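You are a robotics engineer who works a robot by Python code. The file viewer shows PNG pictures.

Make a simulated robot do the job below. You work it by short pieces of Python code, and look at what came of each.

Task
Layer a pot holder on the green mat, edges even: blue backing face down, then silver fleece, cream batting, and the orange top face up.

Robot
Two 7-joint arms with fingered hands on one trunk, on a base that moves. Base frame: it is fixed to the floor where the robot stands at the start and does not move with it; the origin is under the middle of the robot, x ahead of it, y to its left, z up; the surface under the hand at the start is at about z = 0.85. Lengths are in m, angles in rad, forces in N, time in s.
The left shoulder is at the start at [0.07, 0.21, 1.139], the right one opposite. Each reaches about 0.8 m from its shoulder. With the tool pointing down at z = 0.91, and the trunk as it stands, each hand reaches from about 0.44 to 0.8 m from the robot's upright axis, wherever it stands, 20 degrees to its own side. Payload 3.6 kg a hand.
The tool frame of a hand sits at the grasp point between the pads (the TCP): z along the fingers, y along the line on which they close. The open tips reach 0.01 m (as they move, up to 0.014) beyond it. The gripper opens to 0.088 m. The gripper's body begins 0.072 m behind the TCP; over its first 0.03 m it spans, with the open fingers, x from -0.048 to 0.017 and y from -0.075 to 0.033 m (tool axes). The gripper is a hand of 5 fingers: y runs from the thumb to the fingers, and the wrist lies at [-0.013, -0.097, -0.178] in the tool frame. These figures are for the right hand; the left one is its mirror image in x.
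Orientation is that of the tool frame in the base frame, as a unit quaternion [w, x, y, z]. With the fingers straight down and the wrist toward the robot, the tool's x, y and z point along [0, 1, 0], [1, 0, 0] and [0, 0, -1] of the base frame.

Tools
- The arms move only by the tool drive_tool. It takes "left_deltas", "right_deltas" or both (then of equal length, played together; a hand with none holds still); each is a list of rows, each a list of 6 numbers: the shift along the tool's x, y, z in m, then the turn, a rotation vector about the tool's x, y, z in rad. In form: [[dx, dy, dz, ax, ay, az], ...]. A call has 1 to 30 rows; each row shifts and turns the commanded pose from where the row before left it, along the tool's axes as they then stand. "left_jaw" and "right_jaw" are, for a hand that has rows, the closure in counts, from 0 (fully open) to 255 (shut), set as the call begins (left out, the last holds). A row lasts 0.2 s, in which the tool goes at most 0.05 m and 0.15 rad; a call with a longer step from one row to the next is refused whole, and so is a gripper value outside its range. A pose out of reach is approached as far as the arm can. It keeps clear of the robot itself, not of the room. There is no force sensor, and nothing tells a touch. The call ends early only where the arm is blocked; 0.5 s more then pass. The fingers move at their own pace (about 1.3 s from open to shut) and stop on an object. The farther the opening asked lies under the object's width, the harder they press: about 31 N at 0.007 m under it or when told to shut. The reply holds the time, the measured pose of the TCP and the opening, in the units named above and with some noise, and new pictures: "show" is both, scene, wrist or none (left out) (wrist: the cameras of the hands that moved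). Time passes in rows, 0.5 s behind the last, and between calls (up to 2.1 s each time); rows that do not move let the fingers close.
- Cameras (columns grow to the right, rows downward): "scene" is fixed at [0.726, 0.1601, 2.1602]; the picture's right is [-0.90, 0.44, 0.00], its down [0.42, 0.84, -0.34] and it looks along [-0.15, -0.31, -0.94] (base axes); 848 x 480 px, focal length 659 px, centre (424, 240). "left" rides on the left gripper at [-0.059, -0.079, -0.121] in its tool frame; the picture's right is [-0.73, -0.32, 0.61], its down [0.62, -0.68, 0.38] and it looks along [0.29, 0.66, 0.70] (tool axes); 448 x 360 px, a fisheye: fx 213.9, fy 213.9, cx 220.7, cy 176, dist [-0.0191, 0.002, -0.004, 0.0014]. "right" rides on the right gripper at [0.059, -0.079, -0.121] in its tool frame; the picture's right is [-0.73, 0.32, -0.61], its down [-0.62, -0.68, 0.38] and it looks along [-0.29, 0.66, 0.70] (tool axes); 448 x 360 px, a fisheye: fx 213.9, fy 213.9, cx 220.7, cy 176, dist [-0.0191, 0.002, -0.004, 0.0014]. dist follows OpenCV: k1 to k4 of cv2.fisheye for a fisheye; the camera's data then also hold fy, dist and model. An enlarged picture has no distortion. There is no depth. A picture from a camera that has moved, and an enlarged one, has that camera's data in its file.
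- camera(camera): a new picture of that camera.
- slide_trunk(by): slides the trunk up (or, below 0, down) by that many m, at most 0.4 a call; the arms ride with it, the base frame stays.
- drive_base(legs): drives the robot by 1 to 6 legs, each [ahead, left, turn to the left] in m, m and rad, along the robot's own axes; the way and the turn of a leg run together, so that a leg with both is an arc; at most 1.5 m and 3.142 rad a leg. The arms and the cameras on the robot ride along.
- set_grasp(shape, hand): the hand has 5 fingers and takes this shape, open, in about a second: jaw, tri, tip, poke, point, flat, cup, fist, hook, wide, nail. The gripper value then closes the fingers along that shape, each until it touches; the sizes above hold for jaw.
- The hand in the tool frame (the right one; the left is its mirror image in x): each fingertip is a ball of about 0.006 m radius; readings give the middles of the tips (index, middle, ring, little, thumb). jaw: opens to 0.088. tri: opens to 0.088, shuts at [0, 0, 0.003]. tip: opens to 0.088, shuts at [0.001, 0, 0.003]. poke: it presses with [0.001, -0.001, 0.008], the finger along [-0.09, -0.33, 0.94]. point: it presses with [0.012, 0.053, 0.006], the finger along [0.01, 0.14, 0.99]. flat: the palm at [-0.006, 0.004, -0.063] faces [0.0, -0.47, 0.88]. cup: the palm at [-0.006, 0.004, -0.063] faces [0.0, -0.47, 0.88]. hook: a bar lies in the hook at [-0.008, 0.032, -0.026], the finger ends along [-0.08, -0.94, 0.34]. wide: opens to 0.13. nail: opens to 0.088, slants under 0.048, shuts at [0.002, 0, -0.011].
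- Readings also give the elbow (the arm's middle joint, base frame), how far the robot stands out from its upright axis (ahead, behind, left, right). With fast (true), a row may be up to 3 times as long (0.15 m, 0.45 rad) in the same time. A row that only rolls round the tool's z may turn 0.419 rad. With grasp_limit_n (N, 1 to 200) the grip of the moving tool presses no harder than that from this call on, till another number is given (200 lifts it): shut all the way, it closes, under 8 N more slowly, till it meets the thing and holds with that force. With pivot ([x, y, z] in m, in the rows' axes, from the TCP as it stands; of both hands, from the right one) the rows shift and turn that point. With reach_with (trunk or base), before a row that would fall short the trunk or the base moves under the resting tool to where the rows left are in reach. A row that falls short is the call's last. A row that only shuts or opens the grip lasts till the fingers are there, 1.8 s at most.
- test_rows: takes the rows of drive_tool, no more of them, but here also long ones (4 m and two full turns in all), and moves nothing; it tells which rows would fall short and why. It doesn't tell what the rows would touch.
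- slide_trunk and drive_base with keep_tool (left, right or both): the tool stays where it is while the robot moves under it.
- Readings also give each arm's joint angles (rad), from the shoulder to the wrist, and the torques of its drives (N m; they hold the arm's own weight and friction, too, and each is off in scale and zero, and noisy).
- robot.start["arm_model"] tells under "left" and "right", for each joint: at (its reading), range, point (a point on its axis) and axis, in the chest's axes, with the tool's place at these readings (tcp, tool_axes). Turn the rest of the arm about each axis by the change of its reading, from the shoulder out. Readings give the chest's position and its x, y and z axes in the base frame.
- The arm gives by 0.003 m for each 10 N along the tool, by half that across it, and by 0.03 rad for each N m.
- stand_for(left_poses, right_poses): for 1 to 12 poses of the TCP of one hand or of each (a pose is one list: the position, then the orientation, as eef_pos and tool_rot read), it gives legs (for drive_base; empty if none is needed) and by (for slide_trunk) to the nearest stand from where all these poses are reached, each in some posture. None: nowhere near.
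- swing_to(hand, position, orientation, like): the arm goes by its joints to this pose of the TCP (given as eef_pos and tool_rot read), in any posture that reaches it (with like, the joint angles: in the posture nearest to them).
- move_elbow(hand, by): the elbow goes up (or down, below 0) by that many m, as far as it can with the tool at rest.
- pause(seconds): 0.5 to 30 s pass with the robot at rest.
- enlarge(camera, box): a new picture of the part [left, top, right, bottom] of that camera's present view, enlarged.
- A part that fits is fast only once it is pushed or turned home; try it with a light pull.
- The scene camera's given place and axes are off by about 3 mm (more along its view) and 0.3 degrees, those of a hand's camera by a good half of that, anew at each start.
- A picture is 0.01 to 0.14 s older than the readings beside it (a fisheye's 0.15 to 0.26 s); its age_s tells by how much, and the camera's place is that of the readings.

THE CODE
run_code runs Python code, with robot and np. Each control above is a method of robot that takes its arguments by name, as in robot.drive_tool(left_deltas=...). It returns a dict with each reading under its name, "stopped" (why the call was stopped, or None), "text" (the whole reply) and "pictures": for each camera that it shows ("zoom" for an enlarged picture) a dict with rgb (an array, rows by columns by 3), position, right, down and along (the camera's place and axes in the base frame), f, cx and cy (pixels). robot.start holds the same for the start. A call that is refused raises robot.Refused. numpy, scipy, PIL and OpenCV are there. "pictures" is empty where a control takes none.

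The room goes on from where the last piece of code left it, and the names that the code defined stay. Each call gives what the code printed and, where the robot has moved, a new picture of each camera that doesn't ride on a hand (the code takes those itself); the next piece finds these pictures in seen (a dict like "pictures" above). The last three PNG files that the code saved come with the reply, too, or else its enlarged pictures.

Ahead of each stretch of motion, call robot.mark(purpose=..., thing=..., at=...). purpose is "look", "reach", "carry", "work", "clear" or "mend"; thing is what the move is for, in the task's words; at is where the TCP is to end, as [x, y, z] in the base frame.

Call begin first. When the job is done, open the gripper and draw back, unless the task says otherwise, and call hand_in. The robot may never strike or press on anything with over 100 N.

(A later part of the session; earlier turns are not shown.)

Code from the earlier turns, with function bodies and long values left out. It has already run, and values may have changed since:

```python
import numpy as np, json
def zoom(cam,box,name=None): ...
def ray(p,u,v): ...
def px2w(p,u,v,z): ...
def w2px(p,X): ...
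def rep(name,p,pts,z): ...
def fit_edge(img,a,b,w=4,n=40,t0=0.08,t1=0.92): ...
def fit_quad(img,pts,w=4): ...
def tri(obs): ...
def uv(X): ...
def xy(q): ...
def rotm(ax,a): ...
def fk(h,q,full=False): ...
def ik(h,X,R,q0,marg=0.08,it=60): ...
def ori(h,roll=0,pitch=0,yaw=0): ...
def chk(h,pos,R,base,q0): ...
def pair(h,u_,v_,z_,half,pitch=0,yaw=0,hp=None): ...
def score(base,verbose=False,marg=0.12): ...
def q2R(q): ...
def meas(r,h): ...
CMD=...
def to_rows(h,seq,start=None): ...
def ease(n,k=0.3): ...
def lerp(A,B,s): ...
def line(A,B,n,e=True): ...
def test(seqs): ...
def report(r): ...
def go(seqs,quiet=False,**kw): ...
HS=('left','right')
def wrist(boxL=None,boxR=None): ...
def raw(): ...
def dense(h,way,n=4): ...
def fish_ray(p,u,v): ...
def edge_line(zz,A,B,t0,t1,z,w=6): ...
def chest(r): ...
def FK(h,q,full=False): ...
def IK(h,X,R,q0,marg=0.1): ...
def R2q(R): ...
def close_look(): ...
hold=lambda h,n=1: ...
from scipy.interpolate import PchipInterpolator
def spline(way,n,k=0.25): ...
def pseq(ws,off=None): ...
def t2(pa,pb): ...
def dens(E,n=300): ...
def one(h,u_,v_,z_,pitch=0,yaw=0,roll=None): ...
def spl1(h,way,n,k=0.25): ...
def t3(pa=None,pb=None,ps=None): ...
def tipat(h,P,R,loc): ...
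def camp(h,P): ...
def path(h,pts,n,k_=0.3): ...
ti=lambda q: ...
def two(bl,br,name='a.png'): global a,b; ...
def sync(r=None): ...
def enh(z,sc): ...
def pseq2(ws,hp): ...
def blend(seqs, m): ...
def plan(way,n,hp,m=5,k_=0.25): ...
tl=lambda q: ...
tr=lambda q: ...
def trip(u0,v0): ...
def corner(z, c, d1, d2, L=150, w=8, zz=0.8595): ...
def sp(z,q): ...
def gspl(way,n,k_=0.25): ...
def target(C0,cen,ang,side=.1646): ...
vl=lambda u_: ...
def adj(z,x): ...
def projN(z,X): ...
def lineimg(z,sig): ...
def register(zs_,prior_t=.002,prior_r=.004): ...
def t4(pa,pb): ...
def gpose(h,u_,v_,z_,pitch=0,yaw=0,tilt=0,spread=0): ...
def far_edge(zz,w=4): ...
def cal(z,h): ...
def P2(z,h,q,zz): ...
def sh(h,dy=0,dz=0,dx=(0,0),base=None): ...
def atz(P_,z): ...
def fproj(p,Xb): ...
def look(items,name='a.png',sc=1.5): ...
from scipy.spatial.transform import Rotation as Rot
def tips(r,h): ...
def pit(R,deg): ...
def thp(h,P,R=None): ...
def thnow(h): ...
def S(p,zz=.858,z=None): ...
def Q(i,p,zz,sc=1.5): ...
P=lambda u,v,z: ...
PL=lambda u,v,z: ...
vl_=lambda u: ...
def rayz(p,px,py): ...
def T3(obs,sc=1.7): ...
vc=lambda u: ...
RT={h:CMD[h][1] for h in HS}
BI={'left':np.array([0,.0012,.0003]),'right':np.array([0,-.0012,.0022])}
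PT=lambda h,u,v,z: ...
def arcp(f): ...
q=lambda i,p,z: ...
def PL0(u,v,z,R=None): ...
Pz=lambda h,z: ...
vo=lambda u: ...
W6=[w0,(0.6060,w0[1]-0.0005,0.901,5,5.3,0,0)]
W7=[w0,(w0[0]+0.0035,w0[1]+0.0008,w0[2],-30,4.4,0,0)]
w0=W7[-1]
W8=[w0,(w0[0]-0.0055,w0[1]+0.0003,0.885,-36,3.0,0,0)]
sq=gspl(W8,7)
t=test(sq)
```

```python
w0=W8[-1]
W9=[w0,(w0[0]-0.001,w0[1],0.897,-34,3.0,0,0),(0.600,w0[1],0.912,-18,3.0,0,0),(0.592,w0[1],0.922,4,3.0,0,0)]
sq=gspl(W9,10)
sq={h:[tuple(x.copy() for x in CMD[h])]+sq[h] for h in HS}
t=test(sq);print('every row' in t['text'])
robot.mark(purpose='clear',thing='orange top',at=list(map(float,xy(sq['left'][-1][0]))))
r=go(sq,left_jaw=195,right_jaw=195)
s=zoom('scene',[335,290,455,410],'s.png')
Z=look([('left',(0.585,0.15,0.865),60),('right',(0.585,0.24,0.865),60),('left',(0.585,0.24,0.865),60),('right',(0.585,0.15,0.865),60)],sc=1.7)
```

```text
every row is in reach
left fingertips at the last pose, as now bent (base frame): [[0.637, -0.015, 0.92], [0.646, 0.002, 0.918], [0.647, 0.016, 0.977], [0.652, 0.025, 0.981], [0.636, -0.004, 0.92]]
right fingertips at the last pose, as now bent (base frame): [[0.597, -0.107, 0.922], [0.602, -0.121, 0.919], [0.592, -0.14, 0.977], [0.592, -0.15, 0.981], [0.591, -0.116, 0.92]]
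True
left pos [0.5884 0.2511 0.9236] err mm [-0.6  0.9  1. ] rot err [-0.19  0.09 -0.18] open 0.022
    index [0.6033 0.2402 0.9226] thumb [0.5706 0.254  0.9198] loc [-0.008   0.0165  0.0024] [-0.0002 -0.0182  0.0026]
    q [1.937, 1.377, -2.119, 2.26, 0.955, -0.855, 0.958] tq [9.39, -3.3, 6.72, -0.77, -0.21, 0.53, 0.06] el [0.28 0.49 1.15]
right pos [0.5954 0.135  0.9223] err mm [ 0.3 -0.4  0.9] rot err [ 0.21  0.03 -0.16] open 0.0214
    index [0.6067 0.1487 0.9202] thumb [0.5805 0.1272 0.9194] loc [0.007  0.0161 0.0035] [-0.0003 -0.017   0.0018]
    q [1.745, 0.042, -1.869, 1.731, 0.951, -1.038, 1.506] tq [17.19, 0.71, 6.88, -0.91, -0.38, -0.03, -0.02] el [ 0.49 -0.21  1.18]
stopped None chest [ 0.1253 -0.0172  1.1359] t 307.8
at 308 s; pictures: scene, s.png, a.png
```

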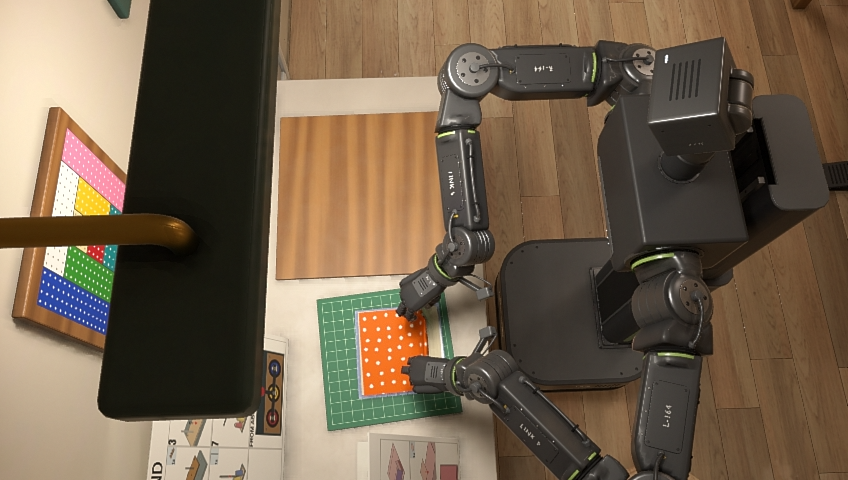

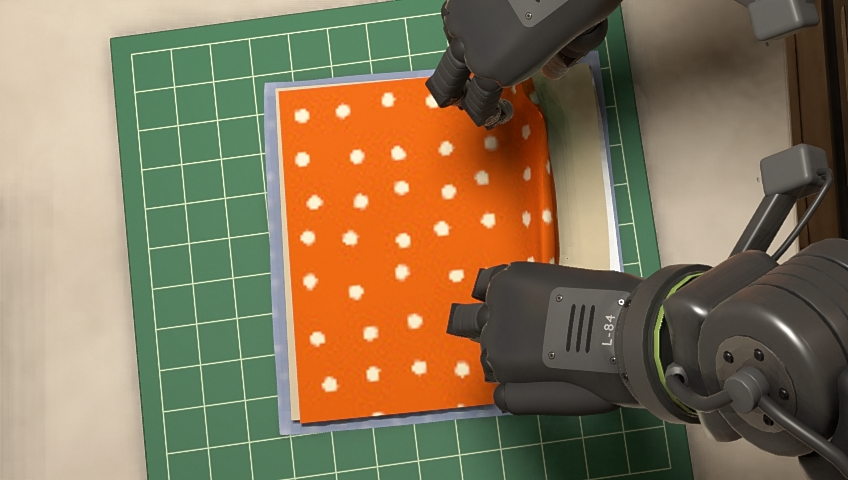

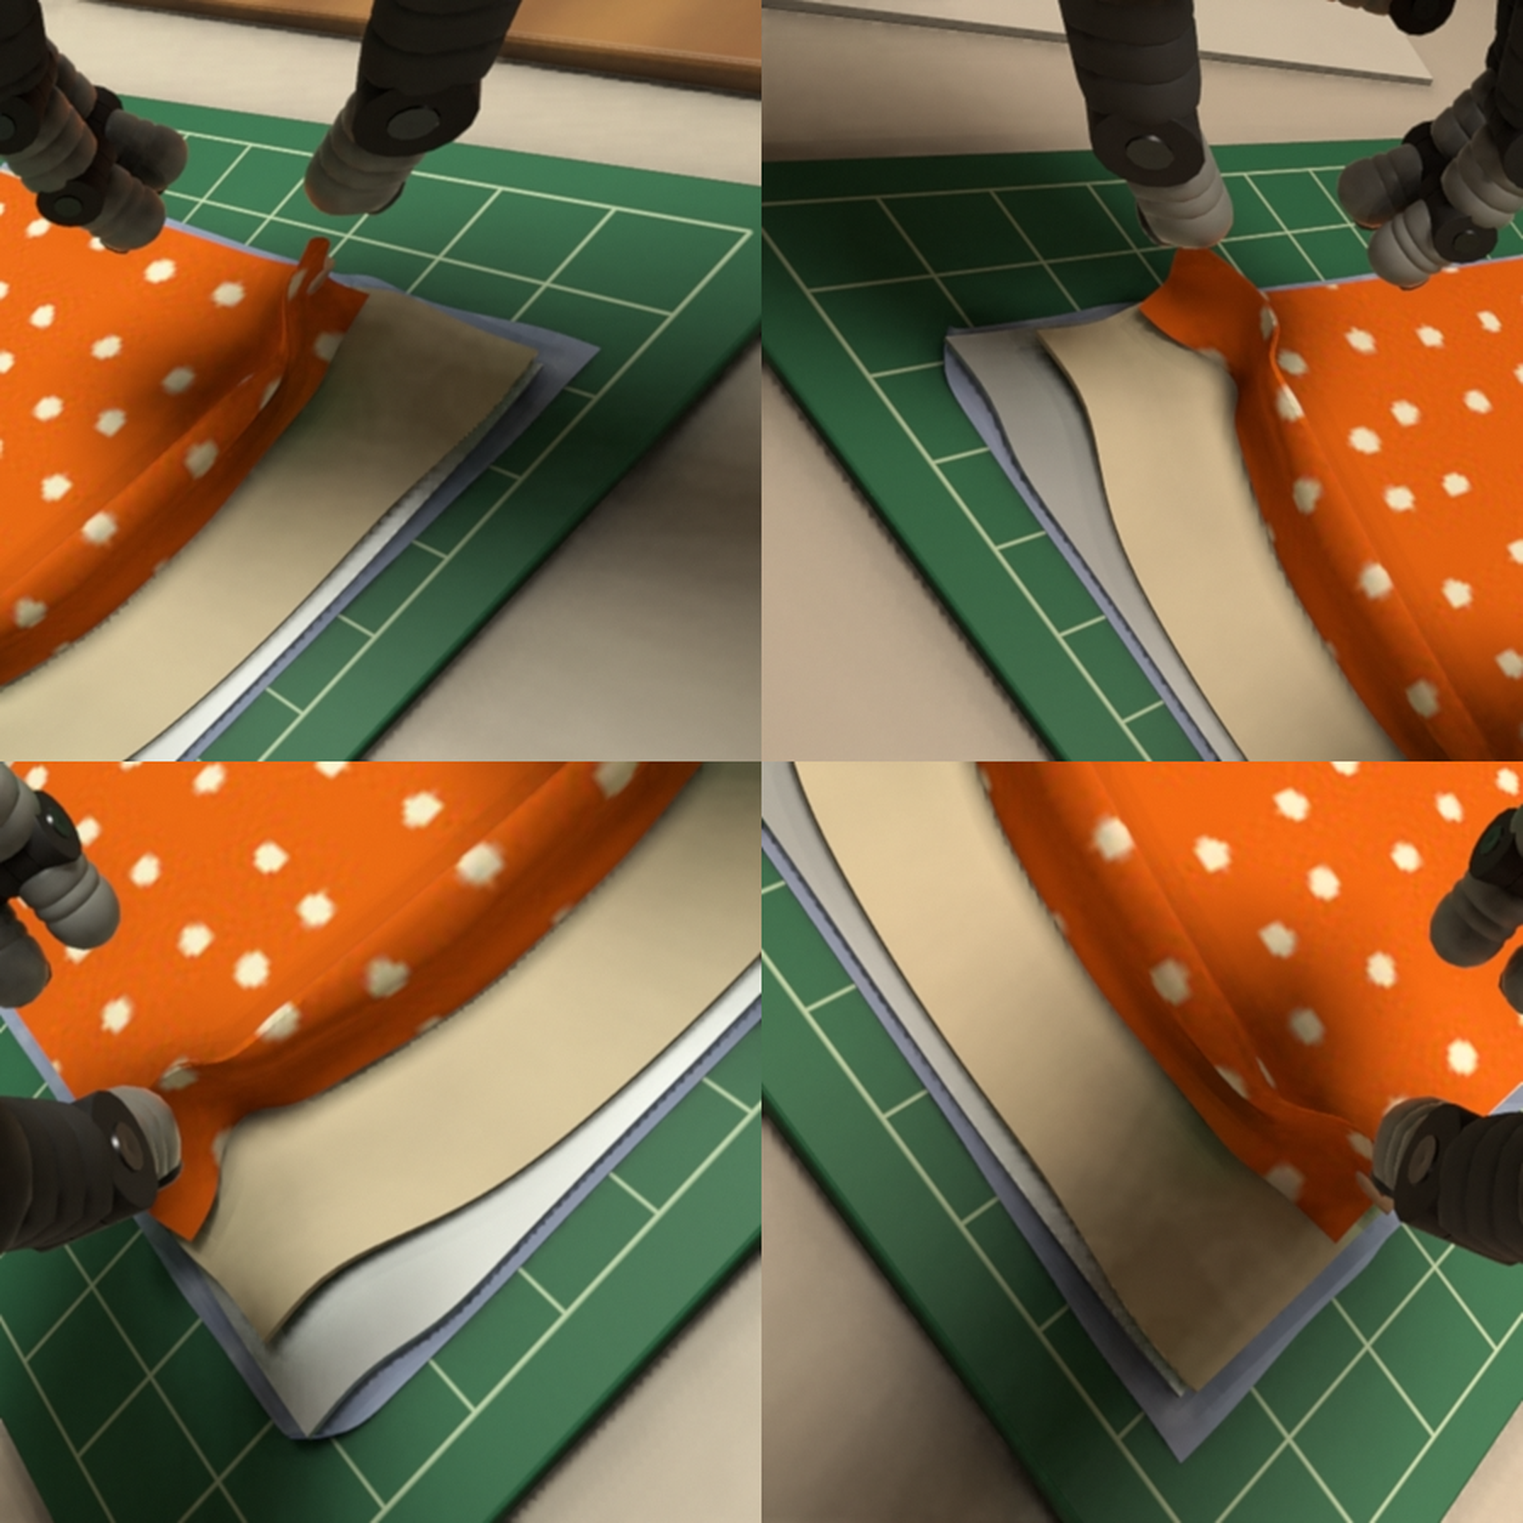

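```python
print('edge',T3([(0,(160,567)),(1,(1329,648))]),T3([(0,(65,647)),(1,(1270,530))]))
print('ridge dots',T3([(0,(202,458)),(1,(1421,695))]),T3([(0,(99,527)),(1,(1375,580))]),T3([(0,(30,611)),(1,(1307,495))]),T3([(2,(279,1021)),(1,(1289,402))]),T3([(2,(178,1075)),(1,(1268,321))]))
print('NL corner',T3([(2,(194,1241)),(1,(1141,313))]),'NL edge dot',T3([(2,(222,1143)),(1,(1211,355))]),'notch',T3([(2,(238,1116)),(1,(1236,385))]))
print('NR corner',T3([(0,(368,293)),(3,(1340,1242))]),'NR dot',T3([(0,(328,346)),(3,(1283,1183))]),'dot2',T3([(0,(270,392)),(3,(1232,1080))]),'dot3',T3([(0,(296,283)),(3,(1362,1143))]),'dot4',T3([(0,(320,280)),(3,(1372,1190))]))
print('far slope',T3([(0,(178,380)),(3,(1306,1026))]),T3([(0,(110,422)),(3,(1277,939))]),T3([(0,(55,487)),(3,(1213,853))]),T3([(2,(252,969)),(1,(1365,440))]),T3([(0,(228,293)),(3,(1462,1056))]))
print('cream NL',T3([(2,(270,1343)),(1,(1037,331))]),'silver NL',T3([(2,(307,1435)),(1,(946,337))]),'cream NR',T3([(0,(537,349)),(3,(1195,1390))]),'blue NR',T3([(0,(600,349)),(3,(1182,1462))]))
Z=look([('left',(0.59,0.13,0.872),30),('right',(0.59,0.255,0.872),30),('left',(0.59,0.25,0.872),40),('right',(0.59,0.13,0.872),40)],sc=1.7)
```

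```text
edge (array([0.5838, 0.1906, 0.8511]), [0.4, 0.4]) (array([0.5831, 0.2192, 0.8563]), [0.1, 0.1])
ridge dots (array([0.5865, 0.169 , 0.8696]), [0.2, 0.2]) (array([0.5892, 0.1948, 0.8734]), [0.4, 0.4]) (array([0.5874, 0.2186, 0.8707]), [0.4, 0.4]) (array([0.5904, 0.2366, 0.8788]), [0.4, 0.4]) (array([0.5953, 0.2558, 0.8805]), [0.4, 0.4])
NL corner (array([0.5826, 0.277 , 0.8585]), [0.4, 0.4]) NL edge dot (array([0.5897, 0.261 , 0.8631]), [0.8, 0.8]) notch (array([0.5958, 0.2575, 0.8548]), [0.9, 0.9])
NR corner (array([0.5968, 0.113 , 0.8538]), [0.0, 0.0]) NR dot (array([0.5939, 0.1278, 0.8532]), [0.4, 0.4]) dot2 (array([0.5884, 0.1484, 0.8666]), [0.3, 0.3]) dot3 (array([0.5998, 0.1268, 0.8727]), [0.1, 0.1]) dot4 (array([0.604 , 0.1176, 0.8603]), [0.1, 0.1])
far slope (array([0.6177, 0.1503, 0.8497]), [0.4, 0.4]) (array([0.6225, 0.1689, 0.8501]), [0.5, 0.5]) (array([0.6201, 0.1912, 0.8502]), [0.3, 0.3]) (array([0.6198, 0.2378, 0.8513]), [0.5, 0.5]) (array([0.6205, 0.1304, 0.8711]), [7.6, 7.6])
cream NL (array([0.5616, 0.2755, 0.8576]), [0.1, 0.1]) silver NL (array([0.5488, 0.2803, 0.8521]), [0.7, 0.7]) cream NR (array([0.5642, 0.109 , 0.8492]), [0.4, 0.4]) blue NR (array([0.5593, 0.1   , 0.8415]), [0.1, 0.1])
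at 308 s; pictures: a.png
```

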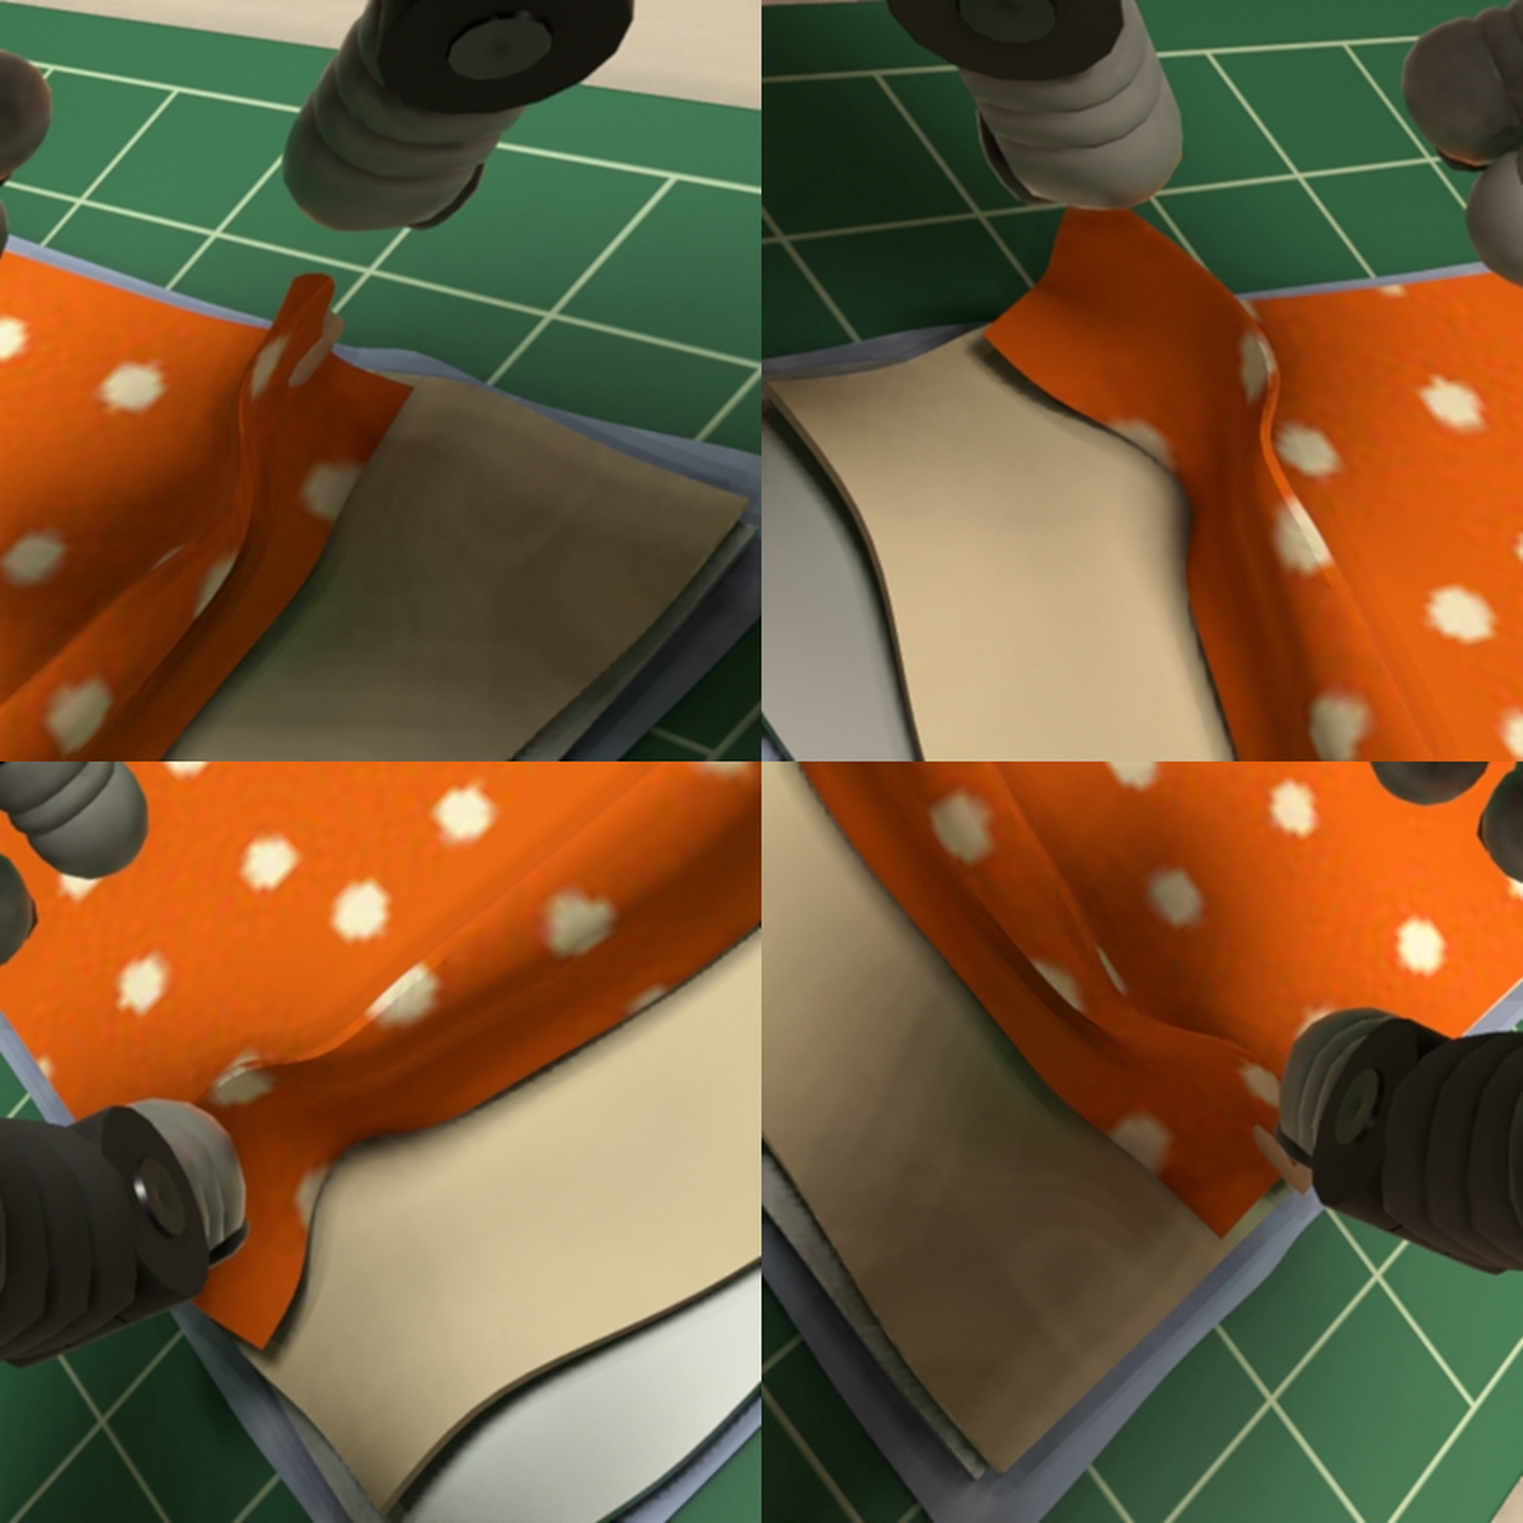

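```python
def atv(i,p,v_,sc=1.7):
    o,d=rayz(Z[i],p[0]/sc-448*(i%2),p[1]/sc-448*(i//2)); o2=uv(o); d2=uv(o+d)-o2
    return np.round(o2+d2*(v_-o2[1])/d2[1],4)
for p in ((987,338),(1047,278),(1066,210),(1130,208),(1255,305)): print(p,atv(1,p,0.277),atv(1,p,0.270))
RD={'left':pit(RT['left'],4),'right':pit(RT['right'],6)}          # dragging
RP={'left':rotm([0,0,1],np.radians(-22))@pit(RT['left'],3),'right':rotm([0,0,1],np.radians(20))@pit(RT['right'],5.5)}   # pinning
TH={'left':np.array([0,-0.0242,0.0026]),'right':np.array([0,-0.023,0.002])}
def PR(h,P,R): return thp(h,np.array(P,float)-BI[h],R)
def tpath(h,pts,R1,n,rfrac=1.0,k=0.25):
    """thumb path from where it is through pts, turning to R1 over the first rfrac of the way"""
    W=np.vstack([thnow(h)+BI[h],np.array(pts,float)]);d=np.r_[0,np.cumsum(np.linalg.norm(np.diff(W,axis=0),axis=1)+1e-7)];f=PchipInterpolator(d/d[-1],W)
    R0=CMD[h][1];rv=Rot.from_matrix(R0.T@R1).as_rotvec()
    return [PR(h,f(s_),R0@Rot.from_rotvec(rv*min(1,s_/rfrac)).as_matrix()) for s_ in ease(n,k)]
def caps(h,X,R):
    m=1 if h=='right' else -1
    L=[((0.007*m,0.024,0.003),(0.007*m,0.04,-0.045),0.009),((0.007*m,0.04,-0.045),(0.0,0.02,-0.085),0.013),((-0.03*m,0.02,-0.05),(-0.03*m,0.02,-0.085),0.018),
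       ((0,-0.024,0.003),(0,-0.045,-0.06),0.012),((-0.015*m,0.0,-0.09),(-0.015*m,-0.045,-0.105),0.036),((-0.015*m,-0.045,-0.105),(-0.013*m,-0.097,-0.178),0.045),
       ((0.063*m,-0.087,-0.129),(0.063*m,-0.087,-0.129),0.022),((0.063*m,-0.087,-0.129),(0.0,-0.08,-0.14),0.012)]
    P=[];rr=[]
    for a,b,r_ in L:
        for t_ in np.linspace(0,1,6): P.append(X+R@(np.array(a)*(1-t_)+np.array(b)*t_));rr.append(r_)
    return np.array(P),np.array(rr)
def gap(A,B):
    Pa,ra=caps('left',*A);Pb,rb=caps('right',*B)
    D=np.linalg.norm(Pa[:,None]-Pb[None],axis=2)-ra[:,None]-rb[None];i,j=np.unravel_index(D.argmin(),D.shape);return round(float(D.min()),3),int(i//6),int(j//6)
print('now',gap(CMD['left'],CMD['right']))
sq={'right':tpath('right',[(0.63,0.162,0.912),(0.68,0.198,0.885),(0.682,0.199,0.876)],RP['right'],9,0.9),
    'left':tpath('left',[(0.576,0.264,0.897)],RD['left'],9)}
print([gap(a,b) for a,b in zip(sq['left'],sq['right'])])
print(gap(PR('left',(0.597,0.264,0.885),RD['left']),PR('right',(0.685,0.198,0.865),RP['right'])),gap(PR('left',(0.597,0.264,0.866),RD['left']),PR('right',(0.685,0.198,0.865),RP['right'])))
print(gap(PR('left',(0.685,0.2,0.865),RP['left']),PR('right',(0.61,0.125,0.885),RD['right'])))
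t=test(sq)
```

```text
(987, 338) [0.5819 0.277  0.8597] [0.5773 0.27   0.8691]
(1047, 278) [0.5863 0.277  0.8687] [0.5815 0.27   0.8777]
(1066, 210) [0.5863 0.277  0.879 ] [0.5815 0.27   0.8874]
(1130, 208) [0.5927 0.277  0.8789] [0.5875 0.27   0.8873]
(1255, 305) [0.6108 0.277  0.8614] [0.6047 0.27   0.8707]
now (0.022, 6, 6)
[(0.021, 6, 6), (0.02, 6, 6), (0.023, 6, 6), (0.028, 6, 6), (0.037, 6, 6), (0.042, 1, 4), (0.041, 1, 4), (0.04, 1, 5), (0.038, 1, 5)]
(0.029, 1, 4) (0.034, 1, 4)
(0.027, 4, 1)
every row is in reach
left fingertips at the last pose, as now bent (base frame): [[0.661, -0.021, 0.905], [0.669, -0.008, 0.905], [0.653, 0.023, 0.949], [0.657, 0.032, 0.953], [0.638, 0.006, 0.898]]
right fingertips at the last pose, as now bent (base frame): [[0.738, -0.072, 0.882], [0.744, -0.085, 0.883], [0.719, -0.11, 0.926], [0.72, -0.12, 0.932], [0.71, -0.09, 0.878]]
at 308 s; pictures: scene
```

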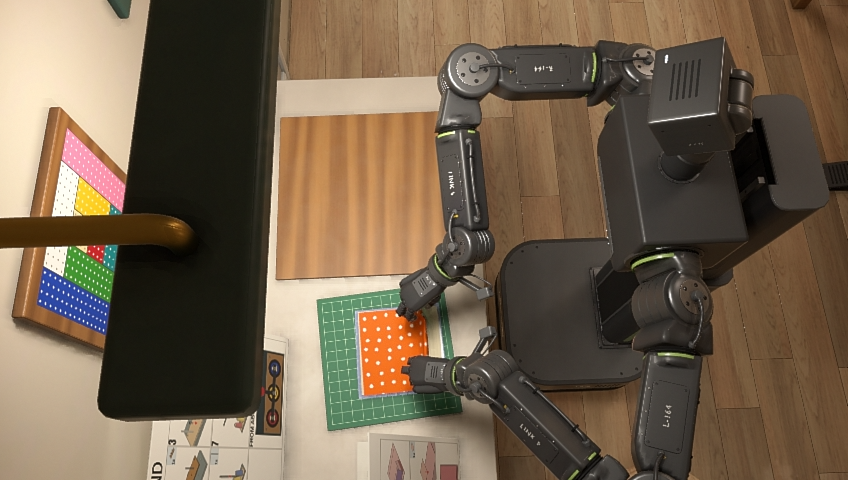

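```python
sq={'right':tpath('right',[(0.63,0.162,0.912),(0.678,0.198,0.885),(0.681,0.2,0.874)],RP['right'],9,0.85),
    'left':tpath('left',[(0.576,0.263,0.897)],RD['left'],9)}
sq['right']+=[PR('right',(0.682,0.1998,0.869),RP['right']),PR('right',(0.683,0.1993,0.866),RP['right']),PR('right',(0.6845,0.199,0.8655),RP['right'])]
sq['left']+=[sq['left'][-1]]*3
robot.mark(purpose='reach',thing='orange top (pin it and smooth its near left corner)',at=list(map(float,xy(sq['left'][-1][0]))))
r=go(sq,left_jaw=160,right_jaw=160)
s=zoom('scene',[335,290,455,410],'s.png')
Z=look([('left',(0.59,0.255,0.88),40),('right',(0.59,0.255,0.88),45),('left',(0.68,0.2,0.87),40),('right',(0.68,0.2,0.87),50)],sc=1.7)
```

```text
left pos [0.5986 0.258  0.9053] err mm [-0.5  0.8  1. ] rot err [-0.05  0.08 -0.09] open 0.031
    index [0.6196 0.2441 0.9074] thumb [0.5771 0.263  0.8971] loc [-0.0083  0.0236  0.0032] [-0.0002 -0.0233  0.0034]
    q [1.845, 1.429, -2.145, 2.243, 0.705, -0.66, 1.011] tq [9.2, -3.61, 6.55, -0.42, -0.23, 0.44, 0.11] el [0.26 0.49 1.14]
right pos [0.6988 0.214  0.8739] err mm [-1.9 -1.4  4.3] rot err [ 0.13  0.   -0.18] open 0.0328
    index [0.71   0.2345 0.8743] thumb [0.6819 0.1998 0.8672] loc [0.0072 0.0219 0.0041] [ 0.0011 -0.0229  0.0024]
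    q [1.36, -0.185, -1.623, 0.984, 0.939, -0.698, 0.679] tq [17.55, -1.48, 4.62, -0.02, -0.32, 0.09, -0.06] el [ 0.48 -0.14  1.07]
stopped None chest [ 0.123  -0.0157  1.1352] t 310.7
at 311 s; pictures: scene, s.png, a.png
```

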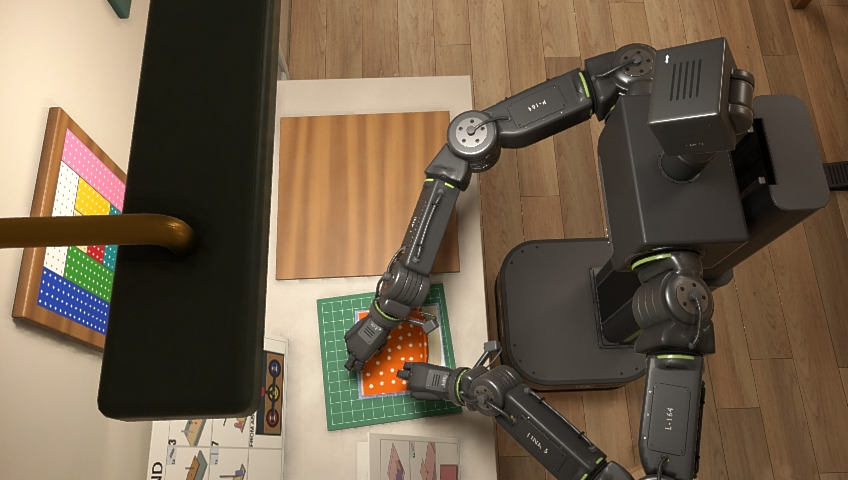

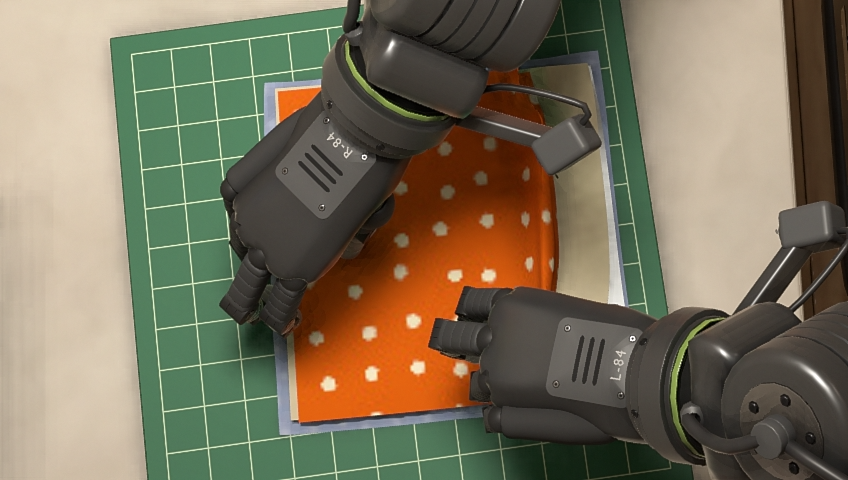

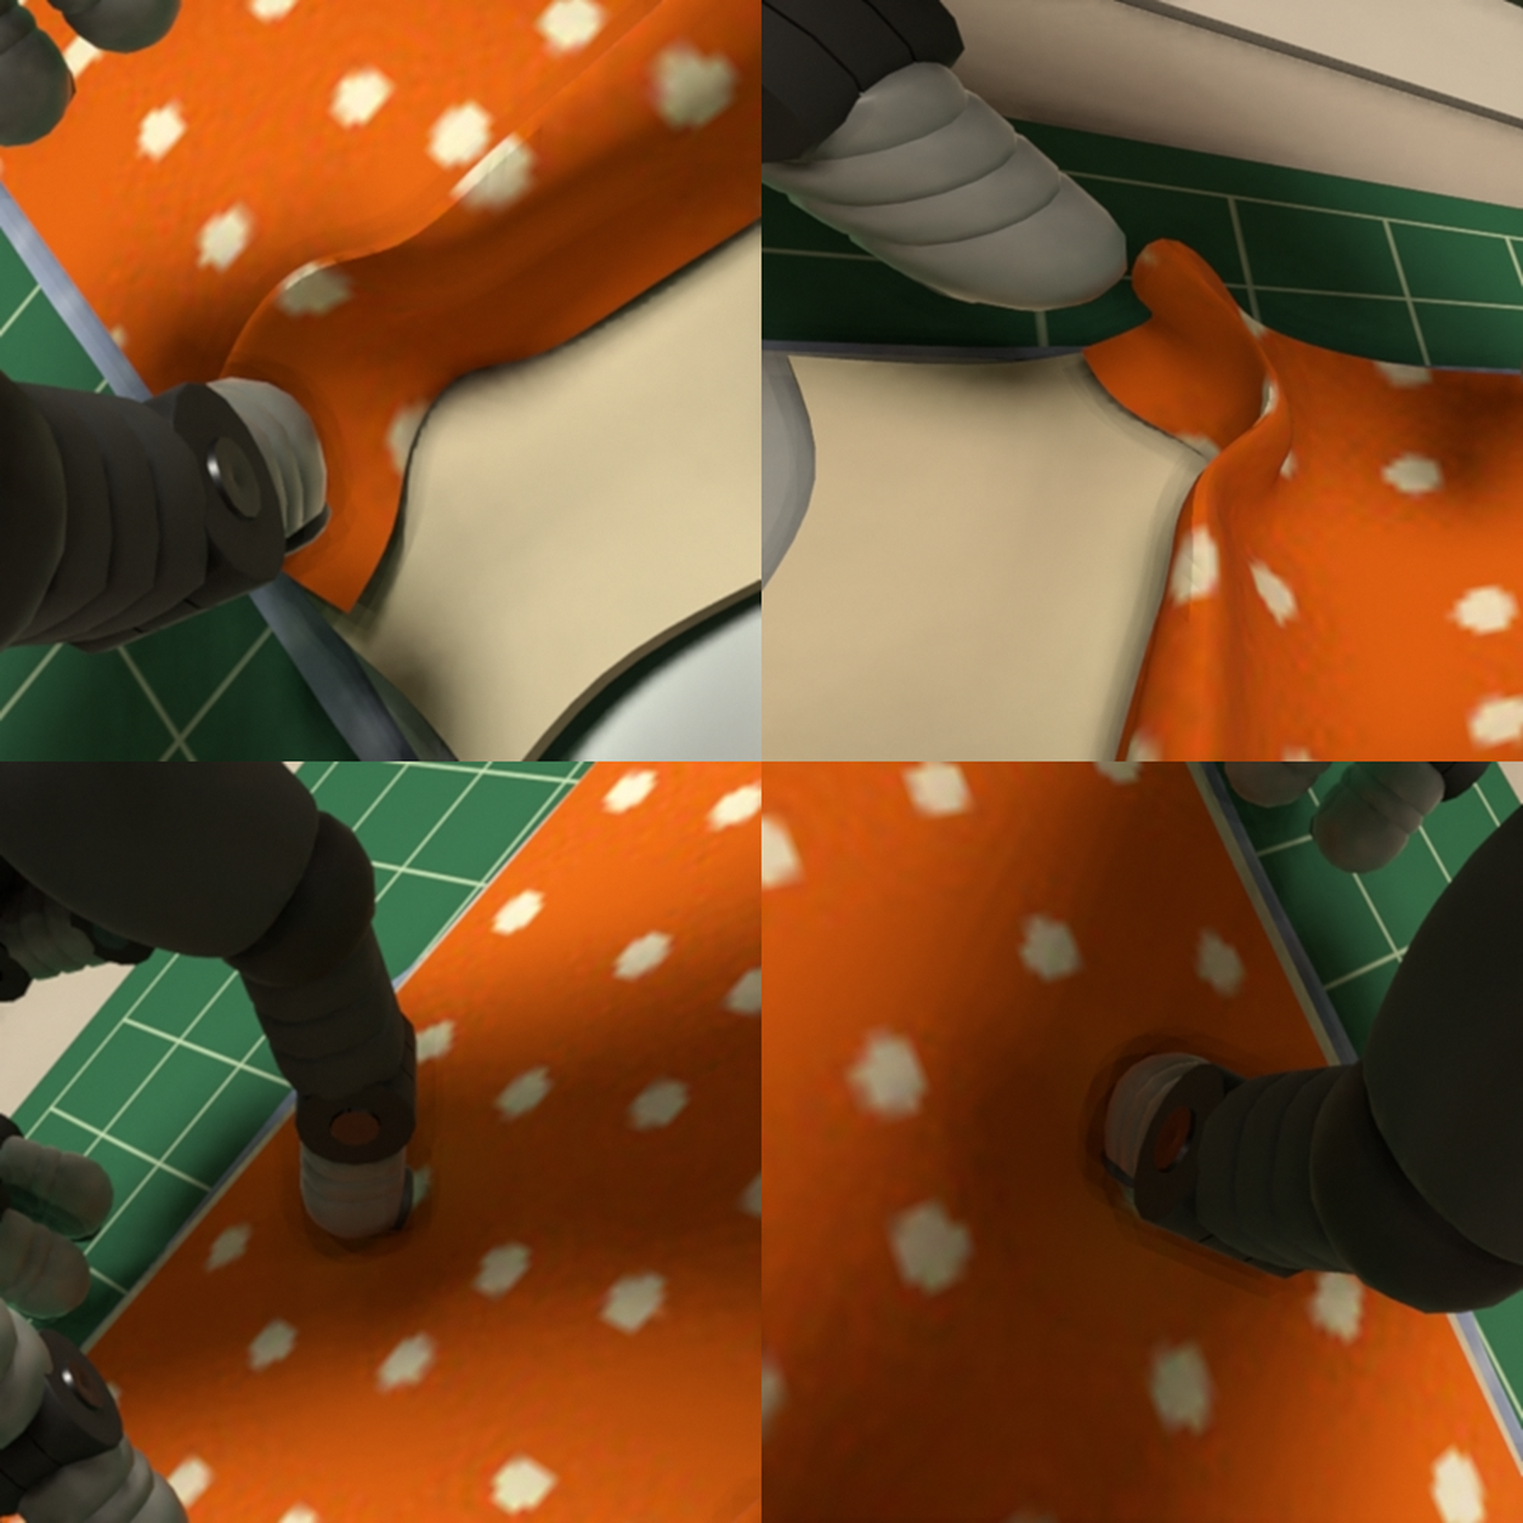

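```python
print('corner',T3([(0,(348,611)),(1,(1084,352))]),'edge dot',T3([(0,(400,440)),(1,(1197,443))]),'top dot',T3([(0,(312,288)),(1,(1268,398))]),'dot',T3([(0,(495,172)),(1,(1198,565))]))
print('flat dots',T3([(0,(224,236)),(1,(1412,474))]),T3([(0,(118,335)),(1,(1405,373))]),T3([(0,(461,133)),(1,(1274,592))]),T3([(0,(361,97)),(1,(1484,610))]))
print('thumb tip',T3([(0,(262,440)),(1,(1060,245))]))
for p in ((1084,352),(1150,317),(1133,275),(1165,240),(1200,260),(1262,327)): print(p,atv(1,p,0.271))
print('thumb outline',[atv(1,p,0.263) for p in ((1126,255),(1040,310),(1090,300))])
```

```text
corner (array([0.5784, 0.2716, 0.8689]), [1.6, 1.6]) edge dot (array([0.5873, 0.2584, 0.8685]), [1.5, 1.5]) top dot (array([0.5928, 0.2531, 0.8857]), [1.0, 1.0]) dot (array([0.5878, 0.2336, 0.8844]), [1.5, 1.5])
flat dots (array([0.6082, 0.2535, 0.8777]), [6.7, 6.7]) (array([0.6085, 0.2691, 0.8789]), [5.9, 5.9]) (array([0.5935, 0.2319, 0.8832]), [3.1, 3.1]) (array([0.6148, 0.2342, 0.8714]), [6.4, 6.4])
thumb tip (array([0.5787, 0.2632, 0.8945]), [0.0, 0.0])
(1084, 352) [0.5776 0.271  0.8672]
(1150, 317) [0.5831 0.271  0.8752]
(1133, 275) [0.5822 0.271  0.8826]
(1165, 240) [0.5848 0.271  0.8892]
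(1200, 260) [0.5873 0.271  0.8867]
(1262, 327) [0.5924 0.271  0.8754]
thumb outline [array([0.5827, 0.263 , 0.8945]), array([0.5766, 0.263 , 0.8844]), array([0.5799, 0.263 , 0.8868])]
at 311 s; pictures: none, as the robot has not moved
```

```python
sq={'left':tpath('left',[(0.588,0.2635,0.891),(0.596,0.264,0.884),(0.597,0.264,0.876)],RD['left'],6)}
robot.mark(purpose='work',thing='orange top (smooth its near left corner)',at=list(map(float,xy(sq['left'][-1][0]))))
r=go(sq)
Z=look([('left',(0.595,0.255,0.875),40),('right',(0.595,0.255,0.875),45)],sc=1.7)
```

```text
left pos [0.6184 0.2587 0.8828] err mm [-1.7  0.5 -0.5] rot err [-0.05  0.08 -0.09] open 0.031
    index [0.6393 0.2448 0.8849] thumb [0.5969 0.2637 0.8746] loc [-0.0083  0.0236  0.0032] [-0.0002 -0.0233  0.0034]
    q [1.773, 1.351, -2.138, 2.147, 0.637, -0.597, 1.077] tq [10.16, -2.4, 7.03, -0.2, -0.32, 0.38, 0.11] el [0.28 0.49 1.14]
right pos [0.7014 0.2139 0.8731] err mm [ 0.7 -1.5  3.5] rot err [ 0.13  0.   -0.18] open 0.0336
    index [0.7126 0.2345 0.8735] thumb [0.6853 0.1987 0.8669] loc [0.0072 0.0219 0.0041] [-0.0002 -0.0229  0.0018]
    q [1.36, -0.185, -1.623, 0.983, 0.937, -0.698, 0.679] tq [17.15, -0.79, 4.41, 0.0, -0.33, 0.06, -0.05] el [ 0.48 -0.14  1.07]
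stopped None chest [ 0.1234 -0.0156  1.1351] t 312.5
at 312 s; pictures: scene, a.png
```

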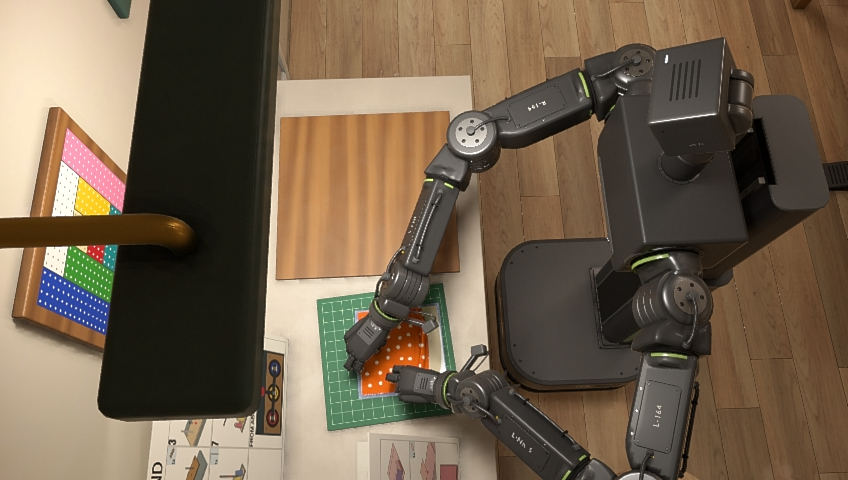

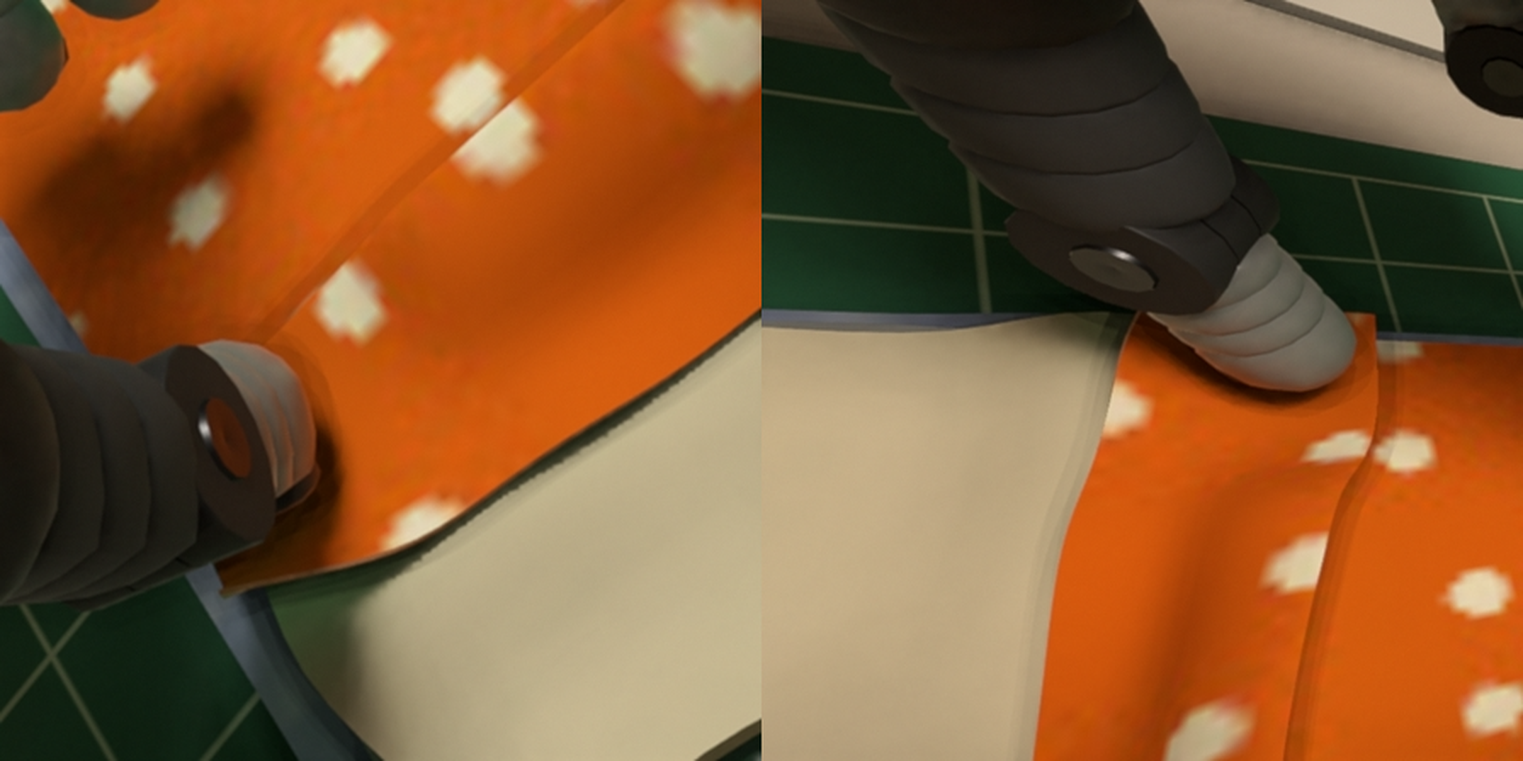

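```python
print('corner',T3([(0,(222,594)),(1,(1137,313))]),'edge dot',T3([(0,(425,528)),(1,(1120,410))]),'top dot',T3([(0,(350,300)),(1,(1342,446))]))
sq={'left':tpath('left',[(0.595,0.264,0.869),(0.591,0.2638,0.8668),(0.58,0.2634,0.8663),(0.570,0.263,0.8662)],RD['left'],10)}
robot.mark(purpose='work',thing='orange top (smooth its near left corner)',at=list(map(float,xy(sq['left'][-1][0]))))
r=go(sq)
s=zoom('scene',[335,290,455,410],'s.png')
Z=look([('left',(0.575,0.245,0.87),50),('right',(0.58,0.25,0.87),50),('left',(0.59,0.15,0.87),50),('right',(0.62,0.2,0.865),70)],sc=1.7)
```

```text
corner (array([0.5865, 0.2725, 0.8731]), [3.5, 3.5]) edge dot (array([0.5843, 0.2602, 0.8663]), [1.2, 1.2]) top dot (array([0.603 , 0.2535, 0.8682]), [1.1, 1.1])
left pos [0.5919 0.2588 0.8743] err mm [-1.1  1.5  0.8] rot err [-0.06  0.25 -0.15] open 0.034
    index [0.6129 0.2449 0.8763] thumb [0.5693 0.2637 0.8677] loc [-0.0083  0.0236  0.0032] [-0.0006 -0.024   0.0017]
    q [1.728, 1.421, -2.131, 2.231, 0.553, -0.618, 1.112] tq [8.55, -1.21, 5.73, 0.27, -0.11, 0.41, 0.1] el [0.26 0.49 1.13]
right pos [0.7014 0.2138 0.8734] err mm [ 0.8 -1.6  3.8] rot err [ 0.13  0.   -0.18] open 0.0317
    index [0.7127 0.2344 0.8738] thumb [0.6852 0.1986 0.8656] loc [0.0072 0.0219 0.0041] [-0.0001 -0.0233  0.0034]
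    q [1.36, -0.185, -1.623, 0.981, 0.939, -0.698, 0.677] tq [16.38, -1.47, 3.86, 0.17, -0.09, -0.11, -0.09] el [ 0.48 -0.14  1.07]
stopped None chest [ 0.1231 -0.0157  1.1351] t 315.1
at 315 s; pictures: scene, s.png, a.png
```

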